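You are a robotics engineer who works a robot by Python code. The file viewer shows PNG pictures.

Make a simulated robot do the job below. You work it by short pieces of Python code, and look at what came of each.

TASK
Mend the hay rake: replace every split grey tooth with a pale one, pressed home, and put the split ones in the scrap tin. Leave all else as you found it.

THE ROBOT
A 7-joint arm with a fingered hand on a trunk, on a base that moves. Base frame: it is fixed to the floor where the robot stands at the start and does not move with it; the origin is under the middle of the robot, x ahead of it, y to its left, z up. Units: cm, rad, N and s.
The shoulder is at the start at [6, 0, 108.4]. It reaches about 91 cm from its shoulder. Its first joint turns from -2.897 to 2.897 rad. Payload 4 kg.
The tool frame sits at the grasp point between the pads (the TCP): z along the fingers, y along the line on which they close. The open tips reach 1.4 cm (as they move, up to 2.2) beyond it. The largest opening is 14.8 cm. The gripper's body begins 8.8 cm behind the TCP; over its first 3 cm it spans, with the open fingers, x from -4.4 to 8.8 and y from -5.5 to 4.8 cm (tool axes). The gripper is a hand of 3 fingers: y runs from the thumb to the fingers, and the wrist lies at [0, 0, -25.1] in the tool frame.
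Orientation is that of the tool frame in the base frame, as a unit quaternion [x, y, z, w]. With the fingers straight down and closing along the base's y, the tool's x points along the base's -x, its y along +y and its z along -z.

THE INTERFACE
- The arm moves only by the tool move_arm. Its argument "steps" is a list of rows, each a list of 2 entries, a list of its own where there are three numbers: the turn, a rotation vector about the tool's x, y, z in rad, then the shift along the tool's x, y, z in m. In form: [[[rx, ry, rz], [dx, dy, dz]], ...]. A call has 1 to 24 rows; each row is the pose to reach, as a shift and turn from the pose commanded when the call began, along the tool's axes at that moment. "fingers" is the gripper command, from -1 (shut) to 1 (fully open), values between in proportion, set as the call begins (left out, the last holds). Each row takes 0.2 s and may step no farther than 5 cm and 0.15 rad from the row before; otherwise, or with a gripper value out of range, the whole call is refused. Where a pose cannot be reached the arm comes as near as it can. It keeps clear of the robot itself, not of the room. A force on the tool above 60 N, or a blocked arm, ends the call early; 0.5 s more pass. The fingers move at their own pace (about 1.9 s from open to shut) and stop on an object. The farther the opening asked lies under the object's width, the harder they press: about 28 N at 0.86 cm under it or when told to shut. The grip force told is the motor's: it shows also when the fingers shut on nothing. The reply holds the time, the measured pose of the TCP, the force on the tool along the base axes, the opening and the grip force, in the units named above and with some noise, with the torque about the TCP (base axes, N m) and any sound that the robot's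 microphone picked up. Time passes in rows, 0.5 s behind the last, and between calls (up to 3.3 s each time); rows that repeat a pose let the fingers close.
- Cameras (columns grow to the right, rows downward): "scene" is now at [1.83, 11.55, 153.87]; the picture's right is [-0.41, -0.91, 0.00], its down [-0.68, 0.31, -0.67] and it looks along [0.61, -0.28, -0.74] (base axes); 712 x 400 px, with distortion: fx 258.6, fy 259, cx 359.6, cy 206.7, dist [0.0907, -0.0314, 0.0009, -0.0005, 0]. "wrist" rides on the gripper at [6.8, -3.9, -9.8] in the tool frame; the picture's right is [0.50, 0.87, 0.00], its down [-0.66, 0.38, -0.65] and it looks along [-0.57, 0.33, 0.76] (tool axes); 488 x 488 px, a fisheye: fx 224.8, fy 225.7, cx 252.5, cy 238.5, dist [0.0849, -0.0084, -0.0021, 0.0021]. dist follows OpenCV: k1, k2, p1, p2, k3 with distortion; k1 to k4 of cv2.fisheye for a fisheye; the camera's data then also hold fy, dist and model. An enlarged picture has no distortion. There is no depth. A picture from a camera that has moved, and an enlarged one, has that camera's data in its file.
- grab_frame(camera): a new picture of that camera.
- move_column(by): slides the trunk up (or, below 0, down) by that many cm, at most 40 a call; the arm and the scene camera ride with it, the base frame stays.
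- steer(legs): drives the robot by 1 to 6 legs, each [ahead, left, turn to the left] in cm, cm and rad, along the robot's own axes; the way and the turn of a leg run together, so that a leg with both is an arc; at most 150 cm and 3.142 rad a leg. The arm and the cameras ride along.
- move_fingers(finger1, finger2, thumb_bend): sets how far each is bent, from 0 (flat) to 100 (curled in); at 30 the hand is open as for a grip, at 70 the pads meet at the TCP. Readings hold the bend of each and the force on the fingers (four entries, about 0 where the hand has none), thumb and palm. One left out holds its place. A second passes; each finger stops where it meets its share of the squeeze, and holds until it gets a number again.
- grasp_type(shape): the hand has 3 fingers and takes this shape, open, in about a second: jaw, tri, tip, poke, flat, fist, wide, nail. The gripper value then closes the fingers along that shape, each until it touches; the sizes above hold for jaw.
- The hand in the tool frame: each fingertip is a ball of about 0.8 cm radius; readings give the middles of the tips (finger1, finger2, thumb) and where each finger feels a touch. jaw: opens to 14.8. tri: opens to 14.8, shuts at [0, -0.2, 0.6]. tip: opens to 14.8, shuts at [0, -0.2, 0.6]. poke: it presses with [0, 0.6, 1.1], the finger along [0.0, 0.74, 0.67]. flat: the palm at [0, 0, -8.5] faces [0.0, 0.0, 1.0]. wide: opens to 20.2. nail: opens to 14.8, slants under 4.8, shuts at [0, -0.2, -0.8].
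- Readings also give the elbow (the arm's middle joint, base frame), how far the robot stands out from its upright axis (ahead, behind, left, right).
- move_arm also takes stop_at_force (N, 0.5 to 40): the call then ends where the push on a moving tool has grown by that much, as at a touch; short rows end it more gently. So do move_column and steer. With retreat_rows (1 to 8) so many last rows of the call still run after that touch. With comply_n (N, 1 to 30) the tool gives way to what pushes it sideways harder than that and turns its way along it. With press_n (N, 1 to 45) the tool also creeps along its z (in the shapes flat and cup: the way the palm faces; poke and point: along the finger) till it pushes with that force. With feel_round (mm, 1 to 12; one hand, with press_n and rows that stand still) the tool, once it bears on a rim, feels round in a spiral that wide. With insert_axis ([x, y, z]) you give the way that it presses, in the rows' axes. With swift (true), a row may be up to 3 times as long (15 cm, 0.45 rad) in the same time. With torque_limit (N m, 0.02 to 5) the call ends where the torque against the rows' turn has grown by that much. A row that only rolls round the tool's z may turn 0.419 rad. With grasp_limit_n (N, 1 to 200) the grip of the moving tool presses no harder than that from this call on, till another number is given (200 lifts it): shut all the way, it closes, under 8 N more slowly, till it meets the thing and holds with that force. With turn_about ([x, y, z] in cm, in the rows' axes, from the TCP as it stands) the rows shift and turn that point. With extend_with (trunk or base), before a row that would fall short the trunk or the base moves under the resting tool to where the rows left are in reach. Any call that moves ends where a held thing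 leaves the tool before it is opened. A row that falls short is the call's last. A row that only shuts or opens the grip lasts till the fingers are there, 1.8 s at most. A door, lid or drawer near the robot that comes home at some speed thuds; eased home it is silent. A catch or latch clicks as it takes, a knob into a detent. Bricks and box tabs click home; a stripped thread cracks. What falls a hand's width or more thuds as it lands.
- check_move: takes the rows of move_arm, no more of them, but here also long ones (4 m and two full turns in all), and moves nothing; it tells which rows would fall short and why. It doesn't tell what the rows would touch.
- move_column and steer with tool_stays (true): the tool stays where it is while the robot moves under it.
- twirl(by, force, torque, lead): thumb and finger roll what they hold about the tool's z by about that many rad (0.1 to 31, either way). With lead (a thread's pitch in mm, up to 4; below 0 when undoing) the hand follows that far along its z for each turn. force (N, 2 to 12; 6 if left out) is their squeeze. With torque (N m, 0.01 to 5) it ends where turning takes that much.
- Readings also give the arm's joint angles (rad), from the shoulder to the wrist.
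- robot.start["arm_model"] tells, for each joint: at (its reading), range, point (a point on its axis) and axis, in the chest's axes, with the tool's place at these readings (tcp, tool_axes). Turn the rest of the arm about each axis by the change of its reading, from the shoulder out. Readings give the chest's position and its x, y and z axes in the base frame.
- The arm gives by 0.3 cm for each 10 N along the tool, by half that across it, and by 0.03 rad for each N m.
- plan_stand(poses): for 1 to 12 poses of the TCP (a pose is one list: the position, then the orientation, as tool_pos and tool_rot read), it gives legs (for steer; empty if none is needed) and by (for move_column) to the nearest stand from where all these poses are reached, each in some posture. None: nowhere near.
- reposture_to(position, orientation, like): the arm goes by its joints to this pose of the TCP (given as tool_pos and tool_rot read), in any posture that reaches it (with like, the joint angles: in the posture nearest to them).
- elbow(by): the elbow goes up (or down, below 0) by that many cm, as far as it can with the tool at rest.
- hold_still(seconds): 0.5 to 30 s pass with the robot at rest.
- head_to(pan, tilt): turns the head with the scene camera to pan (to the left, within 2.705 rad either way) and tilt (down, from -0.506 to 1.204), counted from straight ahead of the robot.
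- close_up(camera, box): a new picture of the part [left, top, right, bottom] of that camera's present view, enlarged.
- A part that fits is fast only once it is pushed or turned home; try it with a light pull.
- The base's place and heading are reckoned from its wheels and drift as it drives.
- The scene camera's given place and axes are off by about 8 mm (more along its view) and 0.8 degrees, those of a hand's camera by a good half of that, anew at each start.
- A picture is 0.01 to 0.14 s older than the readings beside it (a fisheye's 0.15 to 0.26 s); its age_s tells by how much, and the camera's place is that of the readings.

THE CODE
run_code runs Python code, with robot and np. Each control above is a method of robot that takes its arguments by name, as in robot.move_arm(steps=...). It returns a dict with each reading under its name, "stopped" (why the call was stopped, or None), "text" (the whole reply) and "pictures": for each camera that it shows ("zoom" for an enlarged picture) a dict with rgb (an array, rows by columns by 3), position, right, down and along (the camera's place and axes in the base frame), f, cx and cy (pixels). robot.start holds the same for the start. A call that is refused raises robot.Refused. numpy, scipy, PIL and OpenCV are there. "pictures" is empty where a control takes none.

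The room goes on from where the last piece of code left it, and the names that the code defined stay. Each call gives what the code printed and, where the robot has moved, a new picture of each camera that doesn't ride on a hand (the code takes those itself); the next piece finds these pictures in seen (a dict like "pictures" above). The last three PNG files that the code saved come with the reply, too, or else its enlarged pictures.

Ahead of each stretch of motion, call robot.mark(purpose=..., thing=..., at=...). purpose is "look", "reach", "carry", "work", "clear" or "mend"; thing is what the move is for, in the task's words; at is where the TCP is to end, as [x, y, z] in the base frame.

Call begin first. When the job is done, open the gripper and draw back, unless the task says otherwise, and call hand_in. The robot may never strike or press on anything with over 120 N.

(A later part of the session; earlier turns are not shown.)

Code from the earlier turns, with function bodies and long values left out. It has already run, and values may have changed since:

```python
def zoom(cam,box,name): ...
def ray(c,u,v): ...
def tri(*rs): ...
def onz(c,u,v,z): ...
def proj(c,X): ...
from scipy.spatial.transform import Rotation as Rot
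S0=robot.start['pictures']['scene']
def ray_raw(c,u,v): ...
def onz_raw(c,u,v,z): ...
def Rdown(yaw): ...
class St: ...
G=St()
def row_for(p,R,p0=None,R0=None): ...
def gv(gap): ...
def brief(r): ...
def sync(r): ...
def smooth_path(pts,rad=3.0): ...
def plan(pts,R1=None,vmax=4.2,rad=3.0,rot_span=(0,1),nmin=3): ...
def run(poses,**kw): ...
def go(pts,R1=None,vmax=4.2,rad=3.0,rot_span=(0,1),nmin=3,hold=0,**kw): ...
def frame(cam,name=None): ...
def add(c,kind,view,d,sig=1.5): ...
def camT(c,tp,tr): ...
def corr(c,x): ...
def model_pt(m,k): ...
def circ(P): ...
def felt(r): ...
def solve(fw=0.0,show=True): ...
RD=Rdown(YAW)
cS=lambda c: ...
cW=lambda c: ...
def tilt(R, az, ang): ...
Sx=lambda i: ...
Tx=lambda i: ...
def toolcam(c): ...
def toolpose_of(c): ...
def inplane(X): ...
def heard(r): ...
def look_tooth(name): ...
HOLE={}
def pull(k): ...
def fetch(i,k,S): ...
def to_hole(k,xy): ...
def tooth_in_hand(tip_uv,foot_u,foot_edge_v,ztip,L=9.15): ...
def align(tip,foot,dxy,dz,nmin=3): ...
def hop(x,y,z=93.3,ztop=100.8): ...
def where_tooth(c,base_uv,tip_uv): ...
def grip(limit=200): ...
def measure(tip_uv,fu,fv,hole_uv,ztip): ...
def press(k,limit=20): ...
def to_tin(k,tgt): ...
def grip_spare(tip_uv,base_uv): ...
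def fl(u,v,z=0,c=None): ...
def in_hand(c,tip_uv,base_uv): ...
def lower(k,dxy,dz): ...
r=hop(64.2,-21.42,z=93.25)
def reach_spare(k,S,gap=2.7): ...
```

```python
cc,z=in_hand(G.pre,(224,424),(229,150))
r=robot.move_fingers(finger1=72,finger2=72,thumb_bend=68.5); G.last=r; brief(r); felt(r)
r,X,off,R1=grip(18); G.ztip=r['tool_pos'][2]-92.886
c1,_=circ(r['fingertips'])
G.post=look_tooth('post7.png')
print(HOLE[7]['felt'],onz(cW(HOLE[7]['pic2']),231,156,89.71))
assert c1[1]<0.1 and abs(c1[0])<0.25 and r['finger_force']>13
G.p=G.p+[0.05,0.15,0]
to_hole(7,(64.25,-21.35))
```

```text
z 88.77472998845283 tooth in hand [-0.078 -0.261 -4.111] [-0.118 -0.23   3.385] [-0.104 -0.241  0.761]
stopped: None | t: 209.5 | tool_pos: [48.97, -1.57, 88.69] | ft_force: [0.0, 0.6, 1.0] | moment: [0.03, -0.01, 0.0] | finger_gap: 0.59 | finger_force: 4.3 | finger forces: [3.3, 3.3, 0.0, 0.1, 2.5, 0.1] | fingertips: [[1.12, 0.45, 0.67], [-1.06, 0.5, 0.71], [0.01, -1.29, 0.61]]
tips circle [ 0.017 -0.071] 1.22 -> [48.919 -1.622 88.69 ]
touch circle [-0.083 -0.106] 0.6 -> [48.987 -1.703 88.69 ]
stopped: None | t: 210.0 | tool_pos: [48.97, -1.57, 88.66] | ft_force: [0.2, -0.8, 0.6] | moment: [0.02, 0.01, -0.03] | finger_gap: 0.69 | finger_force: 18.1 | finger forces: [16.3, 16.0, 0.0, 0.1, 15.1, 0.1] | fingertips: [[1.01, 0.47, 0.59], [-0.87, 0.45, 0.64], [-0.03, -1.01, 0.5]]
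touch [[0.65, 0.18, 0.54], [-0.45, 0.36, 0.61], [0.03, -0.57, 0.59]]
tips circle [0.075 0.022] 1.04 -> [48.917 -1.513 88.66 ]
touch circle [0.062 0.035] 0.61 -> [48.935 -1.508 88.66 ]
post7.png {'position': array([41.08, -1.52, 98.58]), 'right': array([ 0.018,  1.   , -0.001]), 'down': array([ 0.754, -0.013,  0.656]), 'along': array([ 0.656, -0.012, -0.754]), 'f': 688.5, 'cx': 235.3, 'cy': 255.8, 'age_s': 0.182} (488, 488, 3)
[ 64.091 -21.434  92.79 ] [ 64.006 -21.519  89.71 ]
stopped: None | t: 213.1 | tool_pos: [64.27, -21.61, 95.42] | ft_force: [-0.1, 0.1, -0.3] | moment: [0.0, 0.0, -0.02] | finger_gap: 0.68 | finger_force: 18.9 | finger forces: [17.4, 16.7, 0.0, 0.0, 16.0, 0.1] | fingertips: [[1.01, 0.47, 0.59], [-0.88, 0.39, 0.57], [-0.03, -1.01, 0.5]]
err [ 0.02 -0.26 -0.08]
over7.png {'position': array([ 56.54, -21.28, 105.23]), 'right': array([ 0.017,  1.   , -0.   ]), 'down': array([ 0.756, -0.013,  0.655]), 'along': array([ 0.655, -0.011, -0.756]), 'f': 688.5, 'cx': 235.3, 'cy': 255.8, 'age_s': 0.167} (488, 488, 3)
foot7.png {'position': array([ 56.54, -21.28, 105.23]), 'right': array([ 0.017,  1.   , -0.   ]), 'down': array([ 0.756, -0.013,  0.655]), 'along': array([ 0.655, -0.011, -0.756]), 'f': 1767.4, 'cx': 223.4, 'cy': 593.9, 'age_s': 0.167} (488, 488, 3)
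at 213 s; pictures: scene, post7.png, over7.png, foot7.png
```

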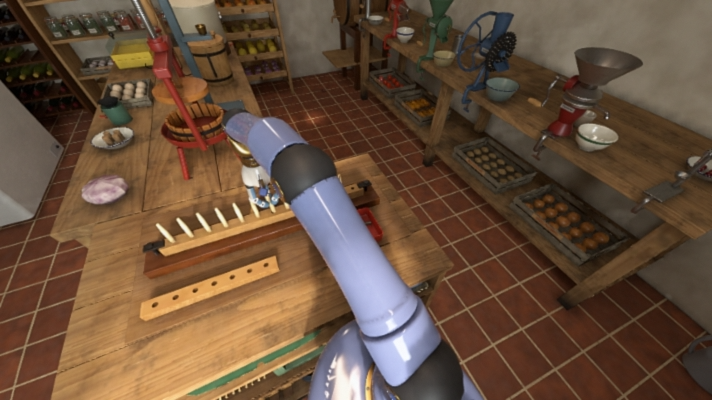

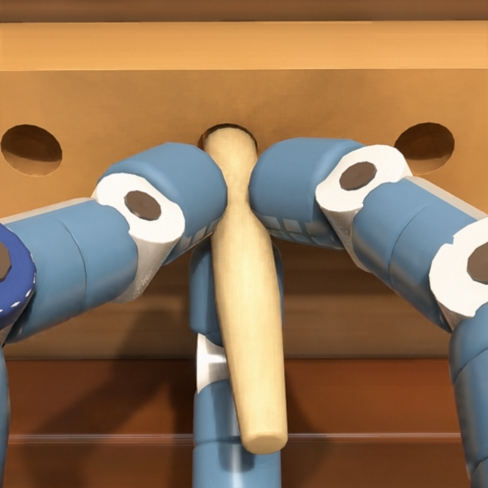

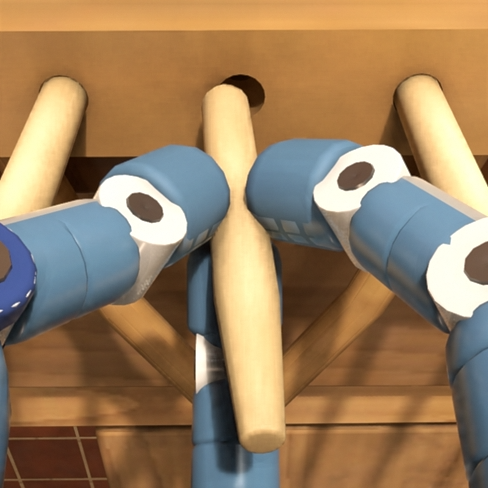

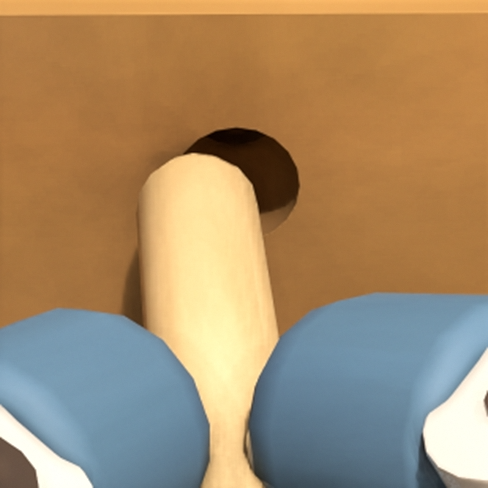

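```python
tip,foot,d=measure((262,438),197,153,(237,182),-4.25)
assert np.abs(d[:2]).max()<0.6
r=align(tip,foot,d[:2]-0.06*np.sign(d[:2]),-0.3,nmin=3)
G.e3=zoom('wrist',[225,165,285,225],'al7.png')
```

```text
tip [ 0.084  0.302 -4.25 ] foot [-0.435 -0.317  4.9  ] at grip [-0.185 -0.019  0.5  ] lean deg 5.045783223241997
hole [ 64.124 -21.366  89.71 ] foot [ 63.953 -21.737  90.536] d [ 0.171  0.372 -0.826]
stopped: None | t: 214.2 | tool_pos: [64.14, -21.41, 95.13] | ft_force: [0.7, -0.2, 0.4] | moment: [0.03, 0.01, 0.02] | finger_gap: 0.67 | finger_force: 18.1 | finger forces: [18.4, 17.1, 0.0, 0.0, 16.1, 0.1] | fingertips: [[1.01, 0.47, 0.59], [-0.89, 0.52, 0.66], [-0.03, -1.01, 0.5]]
al7.png {'position': array([ 55.71, -21.9 , 104.42]), 'right': array([0.017, 0.998, 0.065]), 'down': array([ 0.716, -0.057,  0.696]), 'along': array([ 0.698,  0.034, -0.716]), 'f': 1767.4, 'cx': 223.4, 'cy': 593.9, 'age_s': 0.179} (488, 488, 3)
at 214 s; pictures: scene, al7.png
```

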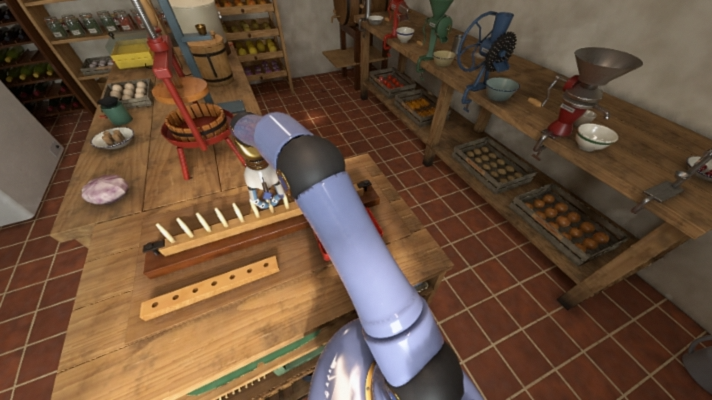

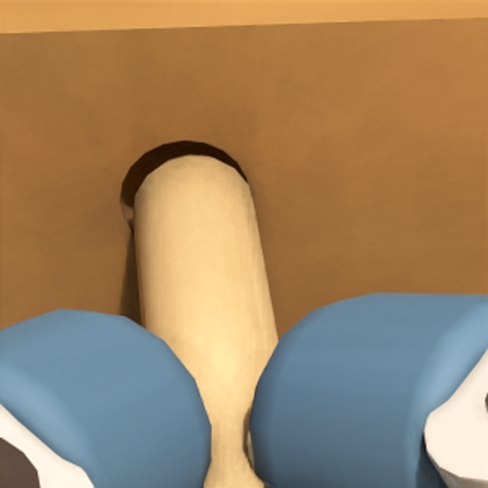

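```python
r=lower(7,(0.09,-0.05),1.35)
if r['stopped'] is None: r=press(7,limit=20)
```

```text
stopped: None | t: 215.7 | tool_pos: [64.16, -21.52, 93.9] | ft_force: [-1.2, -1.2, -0.1] | moment: [-0.01, 0.03, 0.03] | finger_gap: 0.67 | finger_force: 18.4 | finger forces: [18.8, 16.7, 0.0, 0.0, 16.5, 0.0] | fingertips: [[1.01, 0.47, 0.59], [-0.89, 0.52, 0.66], [-0.03, -1.01, 0.5]]
low7.png {'position': array([ 55.79, -21.93, 103.31]), 'right': array([0.016, 0.998, 0.064]), 'down': array([ 0.718, -0.056,  0.694]), 'along': array([ 0.696,  0.035, -0.717]), 'f': 1767.4, 'cx': 223.4, 'cy': 593.9, 'age_s': 0.189} (488, 488, 3)
stopped: stopped in row 8: it sank and bears again, or is held from two sides; the commanded pose is now the measured one | t: 218.0 | tool_pos: [64.18, -21.55, 93.23] | ft_force: [-4.3, -0.5, 4.0] | moment: [-0.03, 0.06, 0.01] | finger_gap: 0.68 | finger_force: 20.2 | finger forces: [22.9, 18.8, 0.0, 0.0, 21.2, 0.0] | fingertips: [[1.01, 0.47, 0.59], [-0.91, 0.42, 0.58], [-0.03, -1.01, 0.5]]
['the tool went since the first touch: [-0.08, 0.0, -0.03]', 'heard: snap']
[-1.96, -0.23, 5.74]
in7.png {'position': array([ 55.76, -22.01, 102.41]), 'right': array([0.016, 0.998, 0.069]), 'down': array([ 0.715, -0.059,  0.696]), 'along': array([ 0.699,  0.038, -0.714]), 'f': 688.5, 'cx': 235.3, 'cy': 255.8, 'age_s': 0.171} (488, 488, 3)
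at 218 s; pictures: scene, low7.png, in7.png
```

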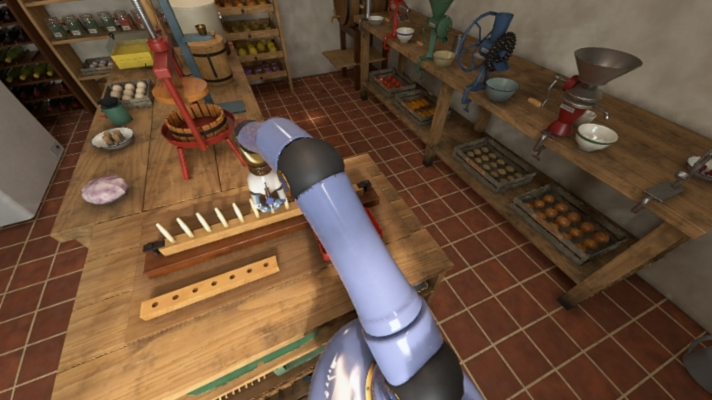

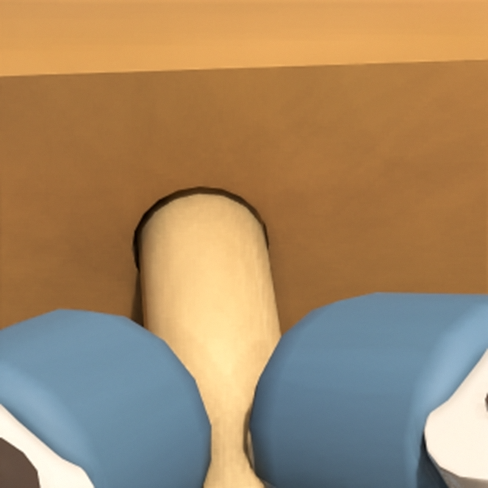

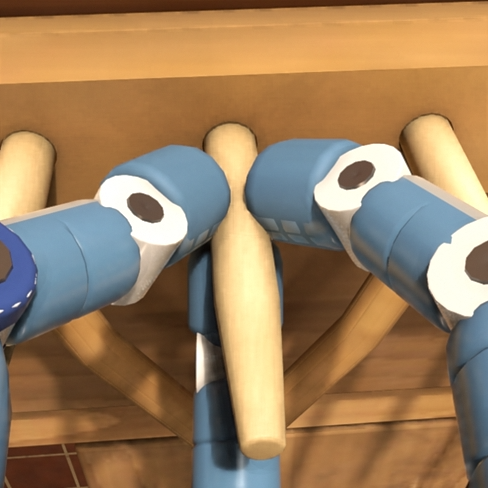

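```python
robot.mark(purpose='clear',thing='pale tooth in hole 7',at=[40,-50,112])
p0=G.p.copy()
ps=[(p0,G.R)]+plan([[p0[0],p0[1],104],[40,-50,112]],RD,vmax=4.2,rad=3,rot_span=(0.03,0.3))
r=run(ps,fingers=gv(3.6)); brief(r); heard(r); print(r['stands out'],r['elbow'])
SC=frame('scene','sc.png')
for nm,p,z in [('can',(690,362),0),('can2',(700,395),0),('edge',(640,207),84),('edge',(540,152),84),('edge',(440,85),84),('clamp',(637,210),80),('clamp',(535,152),78),('leg',(565,304),0),('shelf',(580,270),20),('shelf',(440,158),20)]:
    print(nm,fl(*p,z,SC))
N1=zoom('scene',[480,80,712,400],'n1.png')
N2=zoom('scene',[130,150,400,330],'n2.png')
```

```text
stopped: None | t: 223.1 | tool_pos: [40.16, -49.95, 111.86] | ft_force: [0.1, -0.2, 0.1] | moment: [0.01, 0.01, 0.0] | finger_gap: 3.66 | finger_force: 0.0 | finger forces: [0.1, 0.1, 0.1, 0.0, 0.1, 0.1] | fingertips: [[2.28, 1.26, 0.62], [-2.3, 1.24, 0.55], [-0.02, -2.64, 0.54]]
[46.4, 28.5, 30.9, 29.9] [10.4, -37.61, 141.91]
can [ -33.547 -189.414    0.   ]
can2 [ -44.153 -178.345    0.   ]
edge [  20.451 -137.399   84.   ]
edge [  56.914 -133.546   84.   ]
edge [ 130.4   -135.245   84.   ]
clamp [  20.997 -141.52    80.   ]
clamp [  62.587 -141.079   78.   ]
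leg [  11.735 -158.67     0.   ]
shelf [  20.52  -165.229   20.   ]
shelf [ 134.968 -157.18    20.   ]
n1.png {'position': array([  2.13, -24.48, 153.85]), 'right': array([-0.409, -0.912,  0.   ]), 'down': array([-0.676,  0.303, -0.671]), 'along': array([ 0.612, -0.275, -0.741]), 'f': 335.6, 'cx': 249.3, 'cy': 159.1, 'age_s': 0.037} (398, 712, 3)
n2.png {'position': array([  2.13, -24.48, 153.85]), 'right': array([-0.409, -0.912,  0.   ]), 'down': array([-0.676,  0.303, -0.671]), 'along': array([ 0.612, -0.275, -0.741]), 'f': 581.6, 'cx': 556.3, 'cy': 126.5, 'age_s': 0.037} (398, 712, 3)
at 223 s; pictures: scene, sc.png, n1.png, n2.png
```

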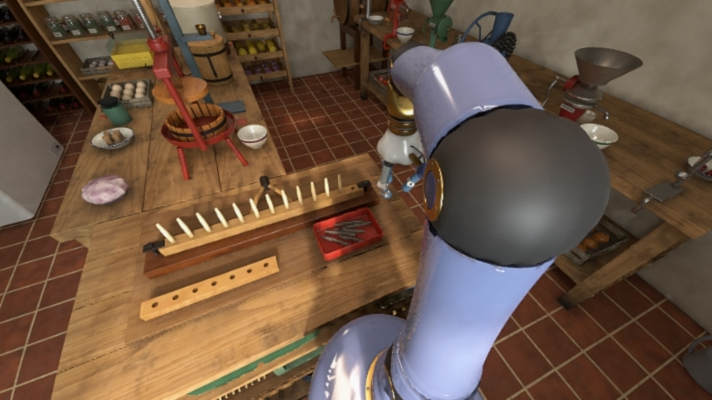

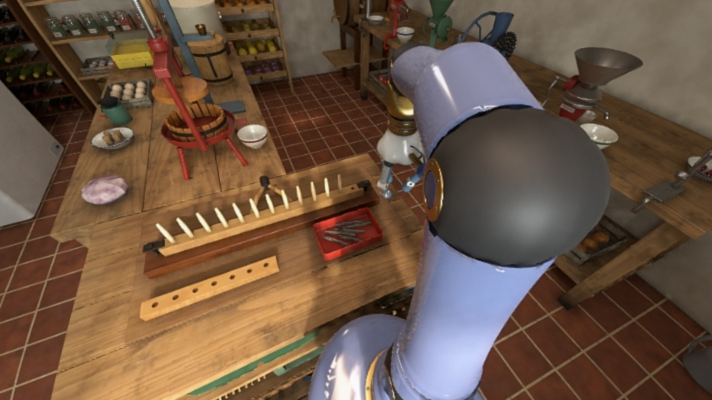

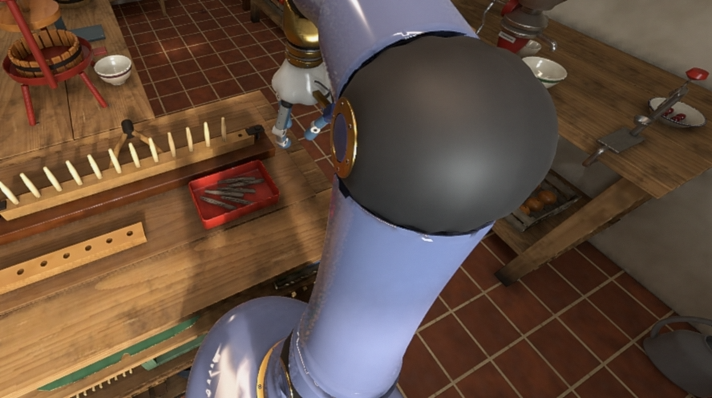

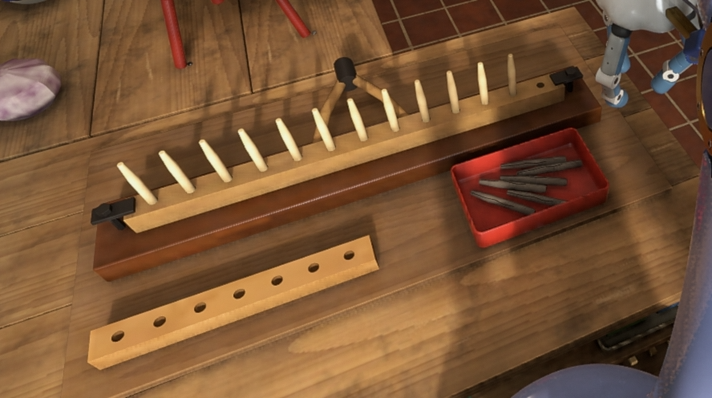

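```python
SB=corr(SC,G.cs); SA=corr(S0,G.cs)
print('bowl',tri(ray_raw(SA,652,115),ray_raw(SB,597,134)))
print('red knob',tri(ray_raw(SA,662,46),ray_raw(SB,608,59)))
# the leg's top lies straight above its foot
p,d=ray_raw(SB,665,232); foot=fl(565,304,0,SC)
t=((foot-p)[:2]@d[:2])/(d[:2]@d[:2]); print('leg top',p+t*d)
N3=frame('wrist','n3.png')
N4=zoom('wrist',[0,200,200,420],'n4.png')
```

```text
bowl (array([  50.724, -152.528,   90.78 ]), [0.21, 0.21])
red knob (array([  66.997, -159.428,  112.81 ]), [0.12, 0.12])
leg top [  12.573 -158.608   68.025]
n4.png {'position': array([ 32.13, -49.72, 121.58]), 'right': array([ 0.017,  1.   , -0.   ]), 'down': array([ 0.756, -0.013,  0.654]), 'along': array([ 0.654, -0.011, -0.756]), 'f': 202.9, 'cx': 434.9, 'cy': 52.8, 'age_s': 0.167} (488, 488, 3)
at 223 s; pictures: n3.png, n4.png
```

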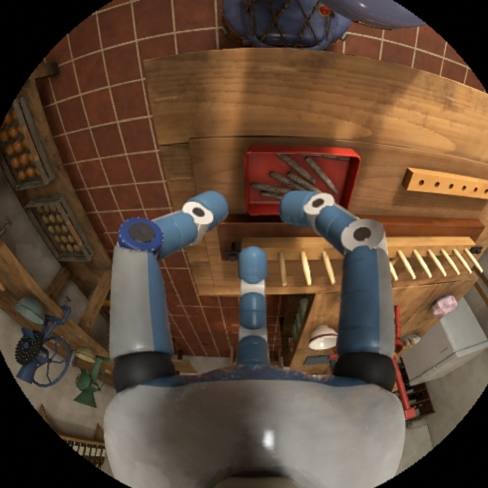

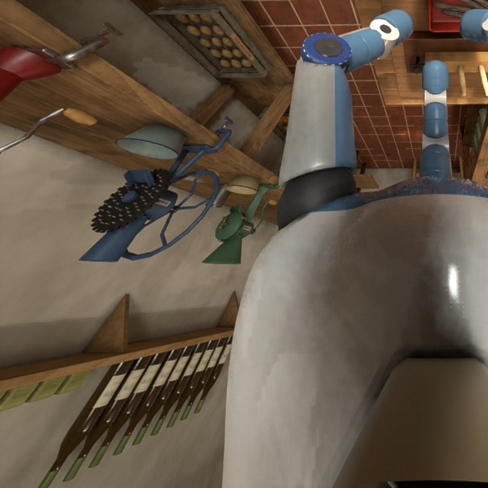

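```python
Wn=cW(N4)
print('red clamp',tri(ray(Wn,112,35),ray_raw(SB,536,151),ray_raw(SA,589,138)))
print('blue clamp',tri(ray(Wn,228,124),ray_raw(SB,461,100)))
print('crank',tri(ray(Wn,80,118),ray_raw(SB,537,103),ray_raw(SA,590,88)))
print('blue bowl',tri(ray(Wn,150,143),ray_raw(SB,502,86),ray_raw(SA,550,74)))
W3c=corr(N3,G.cw)
print('leg foot',tri(ray_raw(W3c,55,68),ray_raw(SB,565,304)), onz_raw(W3c,55,68,0))
print('bench corner',onz_raw(W3c,143,60,82.4),onz_raw(W3c,198,294,82.4))
print('base front',onz_raw(W3c,285,48,25),onz_raw(W3c,285,48,40), onz_raw(W3c,222,10,25))
print('table top front corner',[fl(700,238,z,SC) for z in (80,84)], [fl(640,207,z,SC) for z in (80,84)])
```

```text
red clamp (array([  66.398, -150.935,   71.296]), [0.72, 1.54, 1.53])
blue clamp (array([ 125.872, -154.503,   70.152]), [3.14, 3.14])
crank (array([  82.279, -155.832,   89.506]), [1.11, 0.08, 1.03])
blue bowl (array([ 108.393, -161.83 ,   86.044]), [1.05, 0.97, 0.46])
leg foot (array([  11.435, -154.282,    5.07 ]), [0.06, 0.06]) [  10.57  -158.891    0.   ]
bench corner [ 27.762 -67.208  82.4  ] [ 87.927 -67.536  82.4  ]
base front [ 22.591 -37.542  25.   ] [ 23.935 -39.44   40.   ] [  7.867 -60.215  25.   ]
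table top front corner [array([   5.038, -147.424,   80.   ]), array([   4.901, -140.662,   84.   ])] [array([  21.489, -143.972,   80.   ]), array([  20.451, -137.399,   84.   ])]
at 223 s; pictures: none, as the robot has not moved
```

```python
robot.mark(purpose='mend',thing='dropped pale tooth',at=[38,-122,112])
r=robot.steer(legs=[[-2,-72.5,-0.006]]); print(r['text']); sync(r); G.last=r
N5=frame('wrist','n5.png'); Wc=corr(N5,G.cw)
```

```text
t: 227.9
tool_pos: [36.77, -122.96, 111.81]
tool_rot: [0.279, 0.96, -0.001, 0.001]
ft_force: [-0.1, 0.1, -0.8]
moment: [0.0, 0.0, 0.01]
finger_gap: 3.66
finger_force: 0.1
shape: jaw
bend: [60.0, 60.0, 60.0]
finger forces: [0.0, 0.0, 0.0, 0.0, 0.0, 0.0]
fingertips: [[2.28, 1.26, 0.62], [-2.3, 1.24, 0.55], [-0.02, -2.64, 0.54]]
joint angles: [0.183, 0.021, -0.213, 1.817, 0.005, 1.302, -1.424]
elbow: [7.27, -109.71, 141.74]
trunk travel left (down, up): [-51.8, 7.2]
robot x, y, heading: [-2.38, -108.25, -0.02]
stands out: [46.4, 28.8, 30.9, 29.8]
chest position: [-2.74, -108.05, 108.37]
chest axes: [[0.9997, -0.0228, -0.0002], [0.0228, 0.9997, -0.0003], [0.0002, 0.0003, 1.0]]
head pan, tilt: [-0.424, 0.834]
at 228 s; pictures: scene, n5.png
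```

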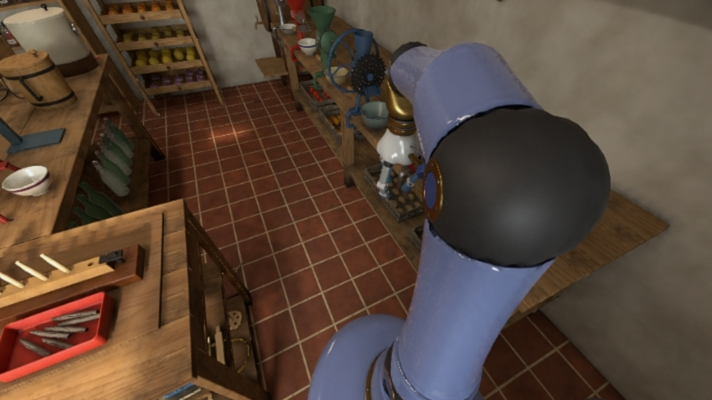

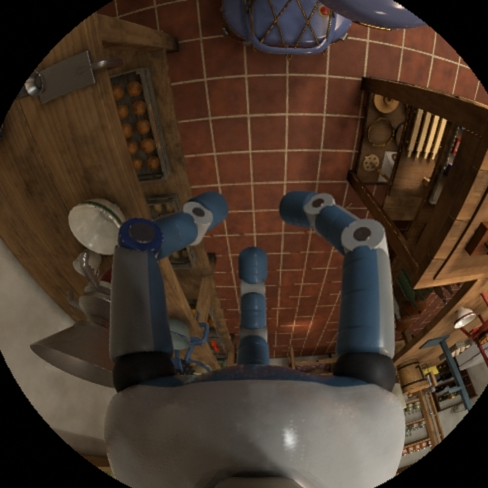

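```python
SC=seen['scene']; SB=corr(SC,G.cs)
print('bench far corner',fl(183,201,82.4,SC),'near',fl(192,380,82.4,SC),'wrist',onz_raw(Wc,415,289,82.4))
print('right top edge',[onz_raw(Wc,*p,78) for p in [(97,13),(122,130),(165,290)]],'clamp',onz_raw(Wc,120,62,70))
print('legs',onz_raw(Wc,177,47,0),onz_raw(Wc,348,175,0),onz_raw(Wc,362,80,0))
N6=zoom('scene',[130,90,380,260],'n6.png')
N7=zoom('scene',[170,220,400,400],'n7.png')
N8=zoom('wrist',[260,200,440,380],'n8.png')
```

```text
bench far corner [ 87.662 -67.595  82.4  ] near [ 26.856 -68.152  82.4  ] wrist [ 88.801 -67.228  82.4  ]
right top edge [array([  12.502, -149.489,   78.   ]), array([  35.87 , -149.666,   78.   ]), array([  88.454, -155.566,   78.   ])] clamp [  21.921 -150.888   70.   ]
legs [  12.939 -157.636    0.   ] [ 85.5   -66.565  -0.   ] [ 30.54  -67.039   0.   ]
n6.png {'position': array([ -0.62, -96.57, 153.84]), 'right': array([-0.433, -0.902,  0.   ]), 'down': array([-0.668,  0.321, -0.671]), 'along': array([ 0.605, -0.291, -0.741]), 'f': 613.7, 'cx': 591.1, 'cy': 272.0, 'age_s': 0.052} (398, 712, 3)
n7.png {'position': array([ -0.62, -96.57, 153.84]), 'right': array([-0.433, -0.902,  0.   ]), 'down': array([-0.668,  0.321, -0.671]), 'along': array([ 0.605, -0.291, -0.741]), 'f': 595.7, 'cx': 519.7, 'cy': -29.4, 'age_s': 0.052} (398, 712, 3)
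n8.png {'position': array([  28.8 , -122.65,  121.69]), 'right': array([0.043, 0.999, 0.001]), 'down': array([ 0.755, -0.033,  0.655]), 'along': array([ 0.654, -0.028, -0.756]), 'f': 428.3, 'cx': -14.7, 'cy': 99.9, 'age_s': 0.182} (488, 488, 3)
at 228 s; pictures: n6.png, n7.png, n8.png
```

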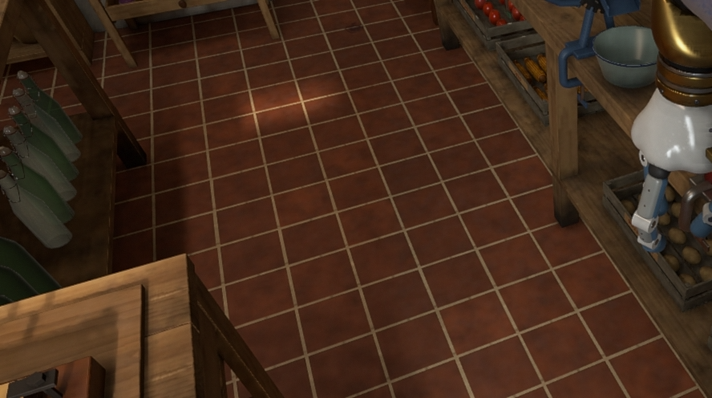

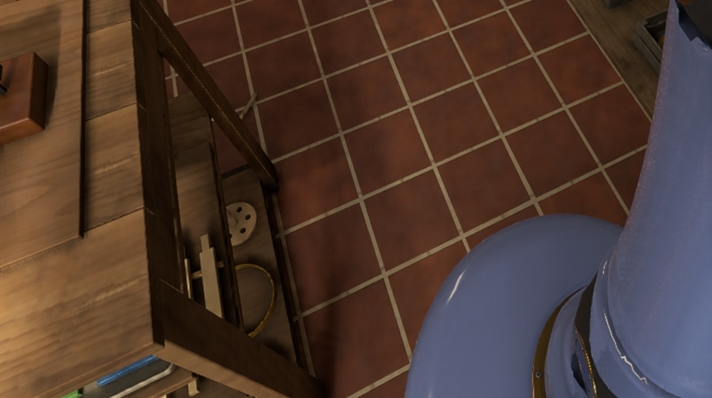

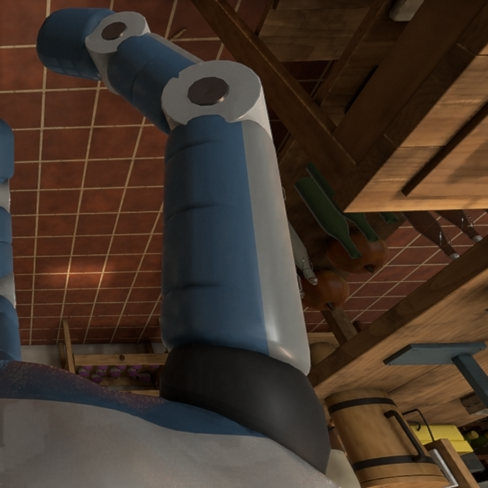

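```python
X=onz(cS(N7),248,105,0.6); print(X, onz(cW(N8),180,35,0.6))
O1=zoom('scene',[215,245,275,290],'o1.png')
O2=zoom('wrist',[305,185,365,235],'o2.png')
```

```text
[111.026 -63.871   0.6  ] [107.864 -61.134   0.6  ]
o1.png {'position': array([ -0.62, -96.57, 153.84]), 'right': array([-0.433, -0.902,  0.   ]), 'down': array([-0.668,  0.321, -0.671]), 'along': array([ 0.605, -0.291, -0.741]), 'f': 2311.8, 'cx': 1356.6, 'cy': -332.4, 'age_s': 0.052} (398, 712, 3)
o2.png {'position': array([  28.8 , -122.65,  121.69]), 'right': array([0.043, 0.999, 0.001]), 'down': array([ 0.755, -0.033,  0.655]), 'along': array([ 0.654, -0.028, -0.756]), 'f': 1596.9, 'cx': -378.6, 'cy': 461.3, 'age_s': 0.182} (488, 488, 3)
at 228 s; pictures: o1.png, o2.png
```

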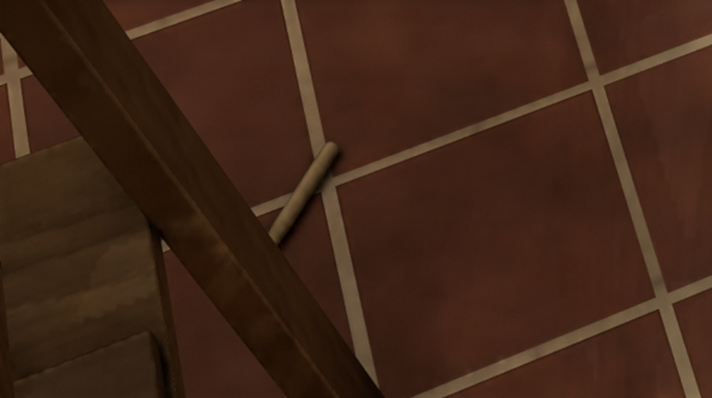

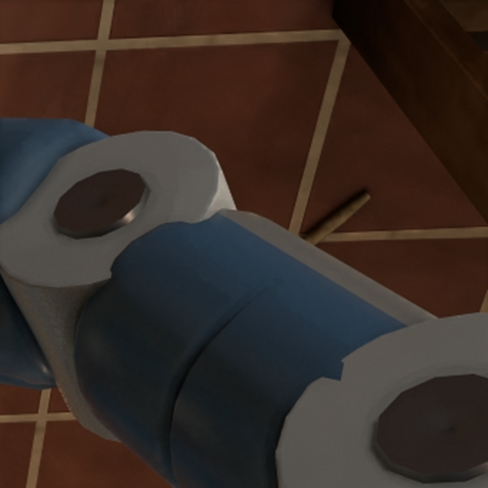

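```python
print('foot',onz(cS(O1),332,147,0.6),onz(cS(O1),276,237,0.6),'tip',onz(cW(O2),368,195,0.6),onz(cW(O2),308,241,0.6))
robot.mark(purpose='mend',thing='dropped pale tooth',at=[145,-122,112])
r=robot.steer(legs=[[108,0.9,0.02]]); print(r['text']); sync(r); G.last=r
r2=robot.head_to(pan=1.45,tilt=1.1)
```

```text
foot [113.719 -66.438   0.6  ] [107.822 -61.543   0.6  ] tip [105.402 -59.953   0.6  ] [110.024 -64.094   0.6  ]
t: 235.6
tool_pos: [145.26, -121.35, 111.84]
tool_rot: [0.259, 0.966, 0.0, 0.001]
ft_force: [0.5, 0.0, 0.1]
moment: [0.0, -0.03, 0.05]
finger_gap: 3.66
finger_force: 0.0
shape: jaw
bend: [60.0, 60.0, 60.0]
finger forces: [0.0, 0.0, 0.1, 0.1, 0.0, 0.1]
fingertips: [[2.28, 1.26, 0.62], [-2.3, 1.24, 0.55], [-0.02, -2.64, 0.54]]
joint angles: [0.183, 0.021, -0.213, 1.817, 0.005, 1.302, -1.424]
elbow: [115.18, -109.58, 141.96]
trunk travel left (down, up): [-51.8, 7.2]
robot x, y, heading: [105.19, -108.16, 0.02]
stands out: [46.4, 34.1, 30.9, 29.8]
chest position: [105.42, -108.22, 108.3]
chest axes: [[0.9998, 0.0211, 0.0002], [-0.0211, 0.9998, -0.0001], [-0.0002, 0.0001, 1.0]]
head pan, tilt: [-0.424, 0.834]
at 238 s; pictures: scene
```

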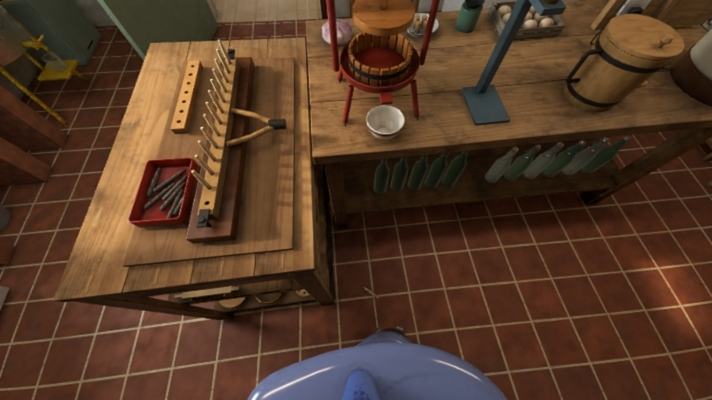

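```python
print(r2['text'])
SC=seen['scene']; print({k:v for k,v in SC.items() if k!='rgb'})
P1=zoom('scene',[340,268,400,315],'p1.png')
print('bench corner',fl(313,268,82.4,SC),'leg',fl(333,303,0,SC),'long table edge',fl(314,157,82.4,SC),fl(500,143,82.4,SC),'leg',fl(341,226,0,SC))
```

```text
t: 237.9
tool_pos: [145.27, -121.35, 111.83]
tool_rot: [0.259, 0.966, 0.0, 0.001]
ft_force: [0.4, -0.1, 0.0]
moment: [0.0, 0.04, -0.01]
finger_gap: 3.66
finger_force: 0.2
shape: jaw
bend: [60.0, 60.0, 60.0]
finger forces: [0.0, 0.0, 0.1, 0.1, 0.0, 0.0]
fingertips: [[2.28, 1.26, 0.62], [-2.3, 1.24, 0.55], [-0.02, -2.64, 0.54]]
joint angles: [0.183, 0.021, -0.213, 1.817, 0.005, 1.302, -1.424]
elbow: [115.18, -109.58, 141.96]
trunk travel left (down, up): [-51.8, 7.2]
robot x, y, heading: [105.17, -108.16, 0.02]
stands out: [46.4, 34.1, 29.3, 29.8]
chest position: [105.43, -108.23, 108.29]
chest axes: [[0.9998, 0.0211, 0.0], [-0.0211, 0.9998, 0.0], [0.0, 0.0, 1.0]]
head pan, tilt: [1.449, 1.098]
{'position': array([ 99.71, -86.41, 151.81]), 'right': array([ 0.995, -0.101,  0.   ]), 'down': array([-0.09 , -0.886, -0.455]), 'along': array([ 0.046,  0.453, -0.89 ]), 'f': 258.6, 'cx': 359.6, 'cy': 206.7, 'fy': 259.0, 'dist': array([ 0.091, -0.031,  0.001, -0.001,  0.   ]), 'model': 'radial', 'age_s': 0.035}
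p1.png {'position': array([ 99.71, -86.41, 151.81]), 'right': array([ 0.995, -0.101,  0.   ]), 'down': array([-0.09 , -0.886, -0.455]), 'along': array([ 0.046,  0.453, -0.89 ]), 'f': 2246.9, 'cx': 266.3, 'cy': -527.6, 'age_s': 0.035} (398, 712, 3)
bench corner [ 88.823 -68.219  82.4  ] leg [ 87.062 -66.465   0.   ] long table edge [ 89.861 -31.692  82.4  ] [151.701 -32.429  82.4  ] leg [ 94.388 -21.781   0.   ]
at 238 s; pictures: p1.png
```

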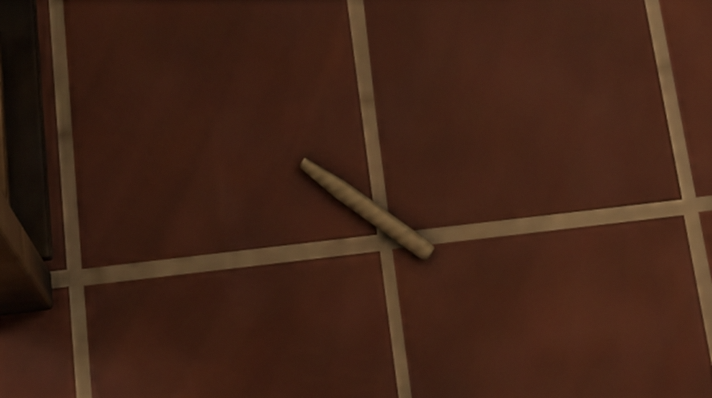

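```python
tipF=onz(cS(P1),303,162,0.6); footF=onz(cS(P1),429,253,0.6); print(tipF,footF,np.linalg.norm(tipF-footF))
dirF=(tipF-footF)/np.linalg.norm(tipF-footF); az=np.arctan2(dirF[1],dirF[0]); print(np.degrees(az))
RF=Rdown(az-np.pi); print(RF.apply([1,0,0]))
C=footF+dirF*5.0
sync(r2)
pts=[[152,-92,100],[132,-68,78],[C[0],C[1],64]]
ps=plan(pts,RF,vmax=4.8,rad=[14,14])
print(len(ps),max(np.linalg.norm(np.diff([G.p]+[p for p,_ in ps],axis=0),axis=1)))
ck=robot.check_move(steps=[row_for(p,R) for p,R in ps]); print(ck['text'])
```

```text
[104.675 -60.014   0.6  ] [112.064 -66.436   0.6  ] 9.789794488436932
139.00509723173576
[-0.755  0.656  0.   ]
24 4.57947203929624
every row is in reach
fingertips at the last pose, as now bent (base frame): [[107.4, -60.6, 63.4], [110.9, -63.6, 63.4], [106.6, -65.1, 63.4]]
at 238 s; pictures: scene
```

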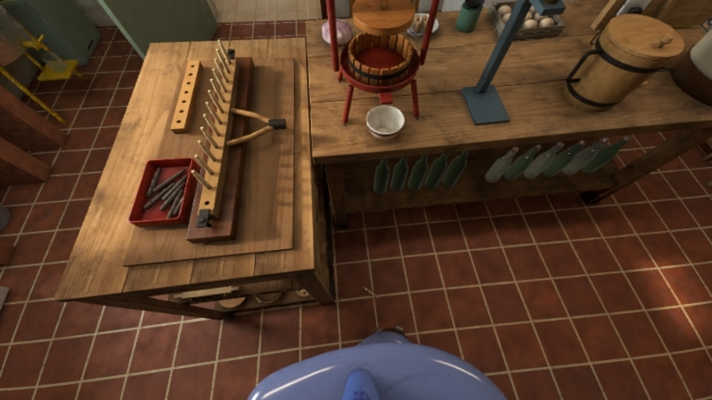

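```python
robot.mark(purpose='mend',thing='dropped pale tooth',at=[float(C[0]),float(C[1]),1.0])
r=run(ps); print(r['text'])
Q1=frame('wrist','q1.png')
```

```text
t: 243.1
tool_pos: [108.02, -63.18, 63.91]
tool_rot: [0.349, 0.937, 0.0, 0.001]
ft_force: [-0.7, -0.6, -0.2]
moment: [-0.01, 0.03, 0.0]
finger_gap: 3.66
finger_force: 0.0
shape: jaw
bend: [60.0, 60.0, 60.0]
finger forces: [0.1, 0.0, 0.0, 0.1, 0.0, 0.1]
fingertips: [[2.28, 1.26, 0.62], [-2.3, 1.24, 0.55], [-0.02, -2.64, 0.54]]
joint angles: [-1.618, 1.147, 0.005, 1.703, -0.021, 0.291, 0.803]
elbow: [109.13, -75.75, 119.06]
joints allow a turn about the tool's z of: [1.92, -4.712]
trunk travel left (down, up): [-51.8, 7.2]
robot x, y, heading: [105.17, -108.16, 0.02]
stands out: [26.1, 34.1, 51.6, 29.8]
chest position: [105.42, -108.21, 108.29]
chest axes: [[0.9998, 0.0211, 0.0], [-0.0211, 0.9998, -0.0002], [0.0, 0.0002, 1.0]]
head pan, tilt: [1.449, 1.098]
at 243 s; pictures: scene, q1.png
```

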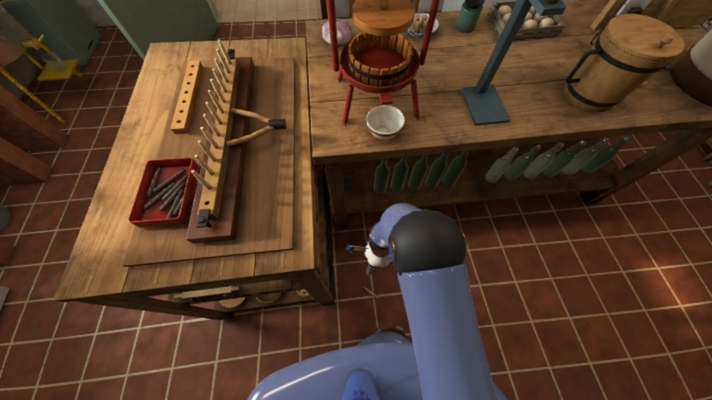

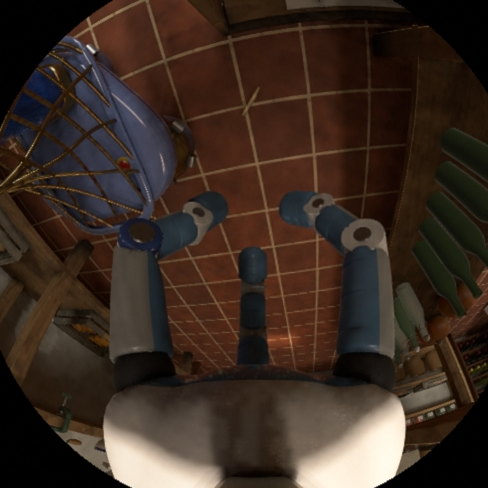

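```python
r=robot.move_column(by=-40); brief(r); print(r['stands out'],r['elbow'],r['trunk travel left (down, up)'])
r=robot.move_column(by=-10); brief(r); print(r['stands out'],r['elbow'],r['trunk travel left (down, up)'])
r=robot.grasp_type(shape='nail'); brief(r); sync(r); G.last=r
Q2=frame('wrist','q2.png')
Q3=zoom('wrist',[180,90,330,240],'q3.png')
```

```text
stopped: None | t: 248.6 | tool_pos: [108.2, -63.15, 23.94] | ft_force: [0.7, -0.1, -0.4] | moment: [-0.03, 0.0, 0.01] | finger_gap: 3.66 | finger_force: 0.0 | finger forces: [0.0, 0.1, 0.0, 0.1, 0.0, 0.1] | fingertips: [[2.28, 1.26, 0.62], [-2.3, 1.24, 0.55], [-0.02, -2.64, 0.54]]
[26.1, 34.1, 51.6, 29.8] [109.26, -76.05, 79.17] [-11.8, 47.2]
stopped: None | t: 250.3 | tool_pos: [108.19, -63.14, 13.95] | ft_force: [1.0, 0.5, -0.5] | moment: [0.0, -0.03, 0.04] | finger_gap: 3.66 | finger_force: 0.2 | finger forces: [0.0, 0.0, 0.1, 0.0, 0.0, 0.1] | fingertips: [[2.28, 1.26, 0.62], [-2.3, 1.24, 0.55], [-0.02, -2.64, 0.54]]
[26.1, 34.1, 51.5, 29.8] [109.05, -76.27, 68.96] [-1.8, 57.2]
stopped: None | t: 251.2 | tool_pos: [108.19, -63.14, 13.91] | ft_force: [-0.7, -0.5, -0.4] | moment: [0.02, 0.02, 0.01] | finger_gap: 14.07 | finger_force: 0.1 | finger forces: [0.1, 0.0, 0.1, 0.1, 0.0, 0.1] | fingertips: [[7.01, 3.98, 0.74], [-7.0, 4.02, 0.66], [0.06, -8.14, 0.6]]
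q3.png {'position': array([100.52, -61.72,  23.79]), 'right': array([0.188, 0.982, 0.001]), 'down': array([ 0.743, -0.143,  0.654]), 'along': array([ 0.643, -0.122, -0.756]), 'f': 629.0, 'cx': 235.2, 'cy': 482.7, 'age_s': 0.175} (488, 488, 3)
at 251 s; pictures: scene, q2.png, q3.png
```

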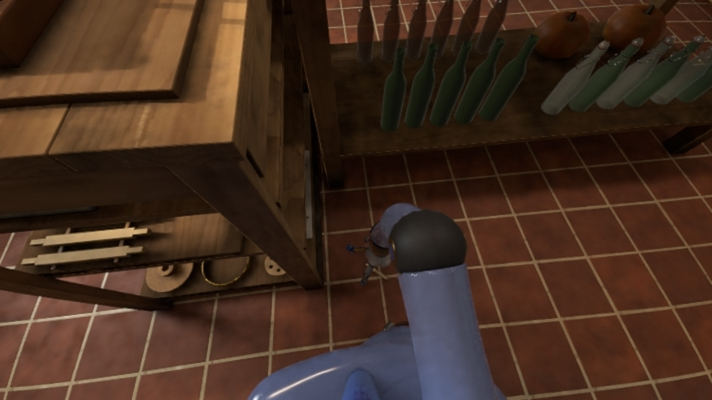

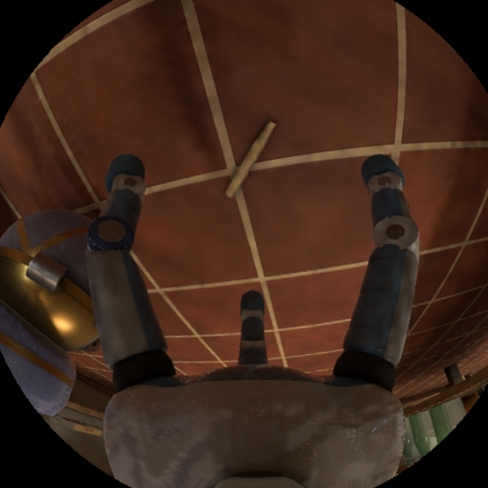

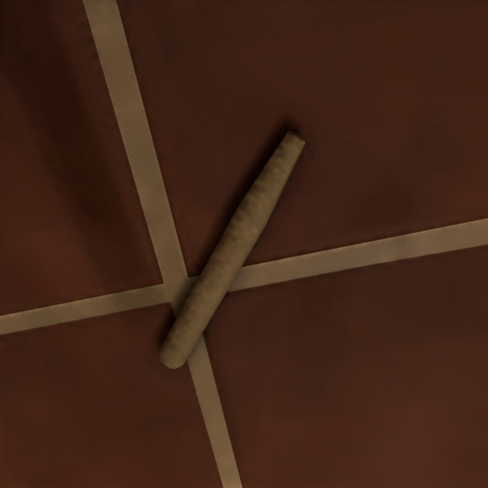

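```python
tipF=onz(cW(Q3),296,137,0.6); footF=onz(cW(Q3),172,358,0.6); print(tipF,footF,np.linalg.norm(tipF-footF))
dirF=(tipF-footF)/np.linalg.norm(tipF-footF); az=np.arctan2(dirF[1],dirF[0]); print(np.degrees(az))
RF=Rdown(az-np.pi)
C=0.5*(footF+tipF)+dirF*0.3
Yt=RF.apply([0,1,0])
tg=C+Yt*0.3; tg[2]=4.5
r=go([tg],RF,vmax=2.5,fingers=gv(3.4)); print(r['text'])
r=run([(G.p,G.R)]); brief(r)
Q4=zoom('wrist',[170,130,340,300],'q4.png'); Q5=frame('wrist','q5.png')
```

```text
[105.064 -60.567   0.6  ] [112.423 -66.785   0.6  ] 9.634201212236377
139.79962396546918
stopped: None | t: 253.2 | tool_pos: [108.76, -63.22, 4.48] | ft_force: [0.6, -0.4, -0.1] | moment: [0.01, 0.0, 0.0] | finger_gap: 4.69 | finger_force: 0.2 | finger forces: [0.0, 0.1, 0.0, 0.0, 0.1, 0.1] | fingertips: [[2.38, 1.33, -0.75], [-2.29, 1.36, -0.79], [0.02, -3.02, -0.65]]
t: 253.2
tool_pos: [108.76, -63.22, 4.48]
tool_rot: [0.346, 0.938, -0.001, 0.002]
ft_force: [0.6, -0.4, -0.1]
moment: [0.01, 0.0, 0.0]
finger_gap: 4.69
finger_force: 0.2
shape: nail
bend: [64.0, 64.0, 47.0]
finger forces: [0.0, 0.1, 0.0, 0.0, 0.1, 0.1]
fingertips: [[2.38, 1.33, -0.75], [-2.29, 1.36, -0.79], [0.02, -3.02, -0.65]]
joint angles: [-1.607, 1.405, 0.002, 1.504, -0.009, 0.237, 0.771]
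elbow: [109.14, -74.26, 59.96]
joints allow a turn about the tool's z of: [2.443, -4.712]
trunk travel left (down, up): [-1.8, 57.2]
robot x, y, heading: [105.17, -108.16, 0.02]
stands out: [26.1, 34.1, 52.3, 29.8]
chest position: [105.34, -108.17, 58.11]
chest axes: [[0.9998, 0.0211, 0.0001], [-0.0211, 0.9998, -0.0002], [-0.0001, 0.0002, 1.0]]
head pan, tilt: [1.449, 1.098]
stopped: None | t: 254.2 | tool_pos: [108.76, -63.21, 4.5] | ft_force: [0.1, 0.1, 0.1] | moment: [0.02, 0.0, 0.0] | finger_gap: 3.31 | finger_force: 0.1 | finger forces: [0.0, 0.1, 0.1, 0.0, 0.0, 0.0] | fingertips: [[2.08, 1.21, -0.85], [-2.15, 1.16, -0.84], [0.0, -2.48, -0.76]]
q4.png {'position': array([101.03, -61.92,  14.23]), 'right': array([ 0.18 ,  0.984, -0.003]), 'down': array([ 0.745, -0.135,  0.654]), 'along': array([ 0.643, -0.119, -0.757]), 'f': 583.8, 'cx': 236.1, 'cy': 314.9, 'age_s': 0.162} (488, 488, 3)
at 254 s; pictures: scene, q4.png, q5.png
```

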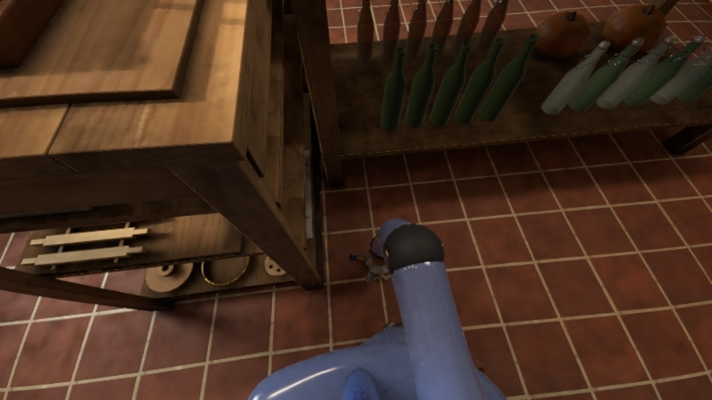

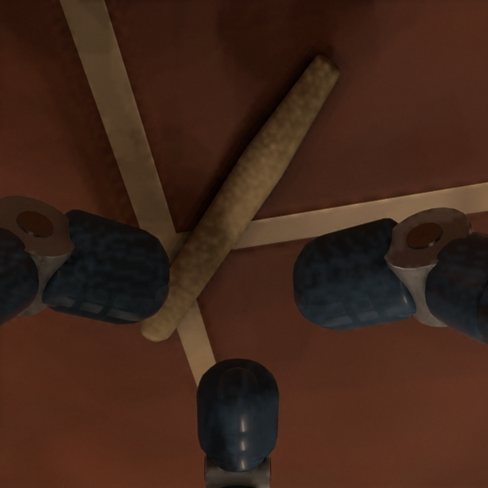

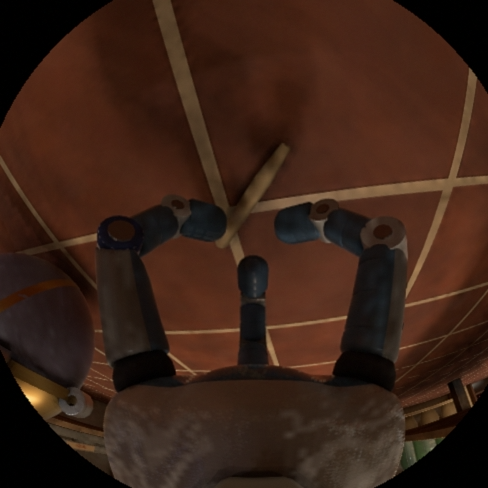

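```python
print(tri(ray(cW(Q3),296,137),ray(cW(Q4),326,63)),tri(ray(cW(Q3),172,358),ray(cW(Q4),155,327)))
tp,Rm=toolpose_of(Q4); print(tp,G.p)
for zf in (0.4,0.6,0.8):
    a=Rm.inv().apply(onz(cW(Q4),326,63,zf)-tp); b=Rm.inv().apply(onz(cW(Q4),155,327,zf)-tp); print(zf,a,b,np.linalg.norm(a-b))
a=Rm.inv().apply(onz(cW(Q4),326,63,0.6)-tp); b=Rm.inv().apply(onz(cW(Q4),155,327,0.6)-tp)
u=(a-b)/np.linalg.norm(a-b); g=b+u*5.1
dyaw=np.arctan2(u[1],u[0]); print('grip point',g,'dyaw',np.degrees(dyaw))
R1=G.R*Rot.from_rotvec([0,0,dyaw])
tg=G.p+G.R.apply([g[0],g[1]+0.62,0]); tg[2]=1.6; print(tg)
r=go([tg],R1,vmax=1.5)
Q6=zoom('wrist',[170,150,340,320],'q6.png')
```

```text
(array([105.38 , -60.515,  -0.762]), [0.01, 0.01]) (array([112.763, -66.958,  -0.054]), [0.03, 0.03])
[108.728 -63.361   4.424] [108.708 -63.253   4.5  ]
0.4 [ 4.619 -0.32   4.023] [-5.013 -0.288  4.027] 9.632765271504171
0.6 [ 4.66  -0.378  3.823] [-4.838 -0.346  3.827] 9.497473447880056
0.8 [ 4.7   -0.435  3.623] [-4.662 -0.404  3.627] 9.362181624255946
grip point [ 0.262 -0.363  3.825] dyaw -0.19007608296594894
[108.674 -62.888   1.6  ]
stopped: None | t: 255.4 | tool_pos: [108.55, -63.09, 1.65] | ft_force: [-0.8, -0.2, 0.7] | moment: [-0.01, -0.01, -0.03] | finger_gap: 3.33 | finger_force: 0.2 | finger forces: [0.1, 0.0, 0.1, 0.0, 0.0, 0.0] | fingertips: [[2.17, 1.15, -0.78], [-2.15, 1.16, -0.84], [0.0, -2.48, -0.76]]
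q6.png {'position': array([100.89, -61.5 ,  11.52]), 'right': array([ 0.18 ,  0.984, -0.005]), 'down': array([ 0.743, -0.132,  0.656]), 'along': array([ 0.645, -0.122, -0.754]), 'f': 596.9, 'cx': 235.9, 'cy': 254.7, 'age_s': 0.173} (488, 488, 3)
at 255 s; pictures: scene, q6.png
```

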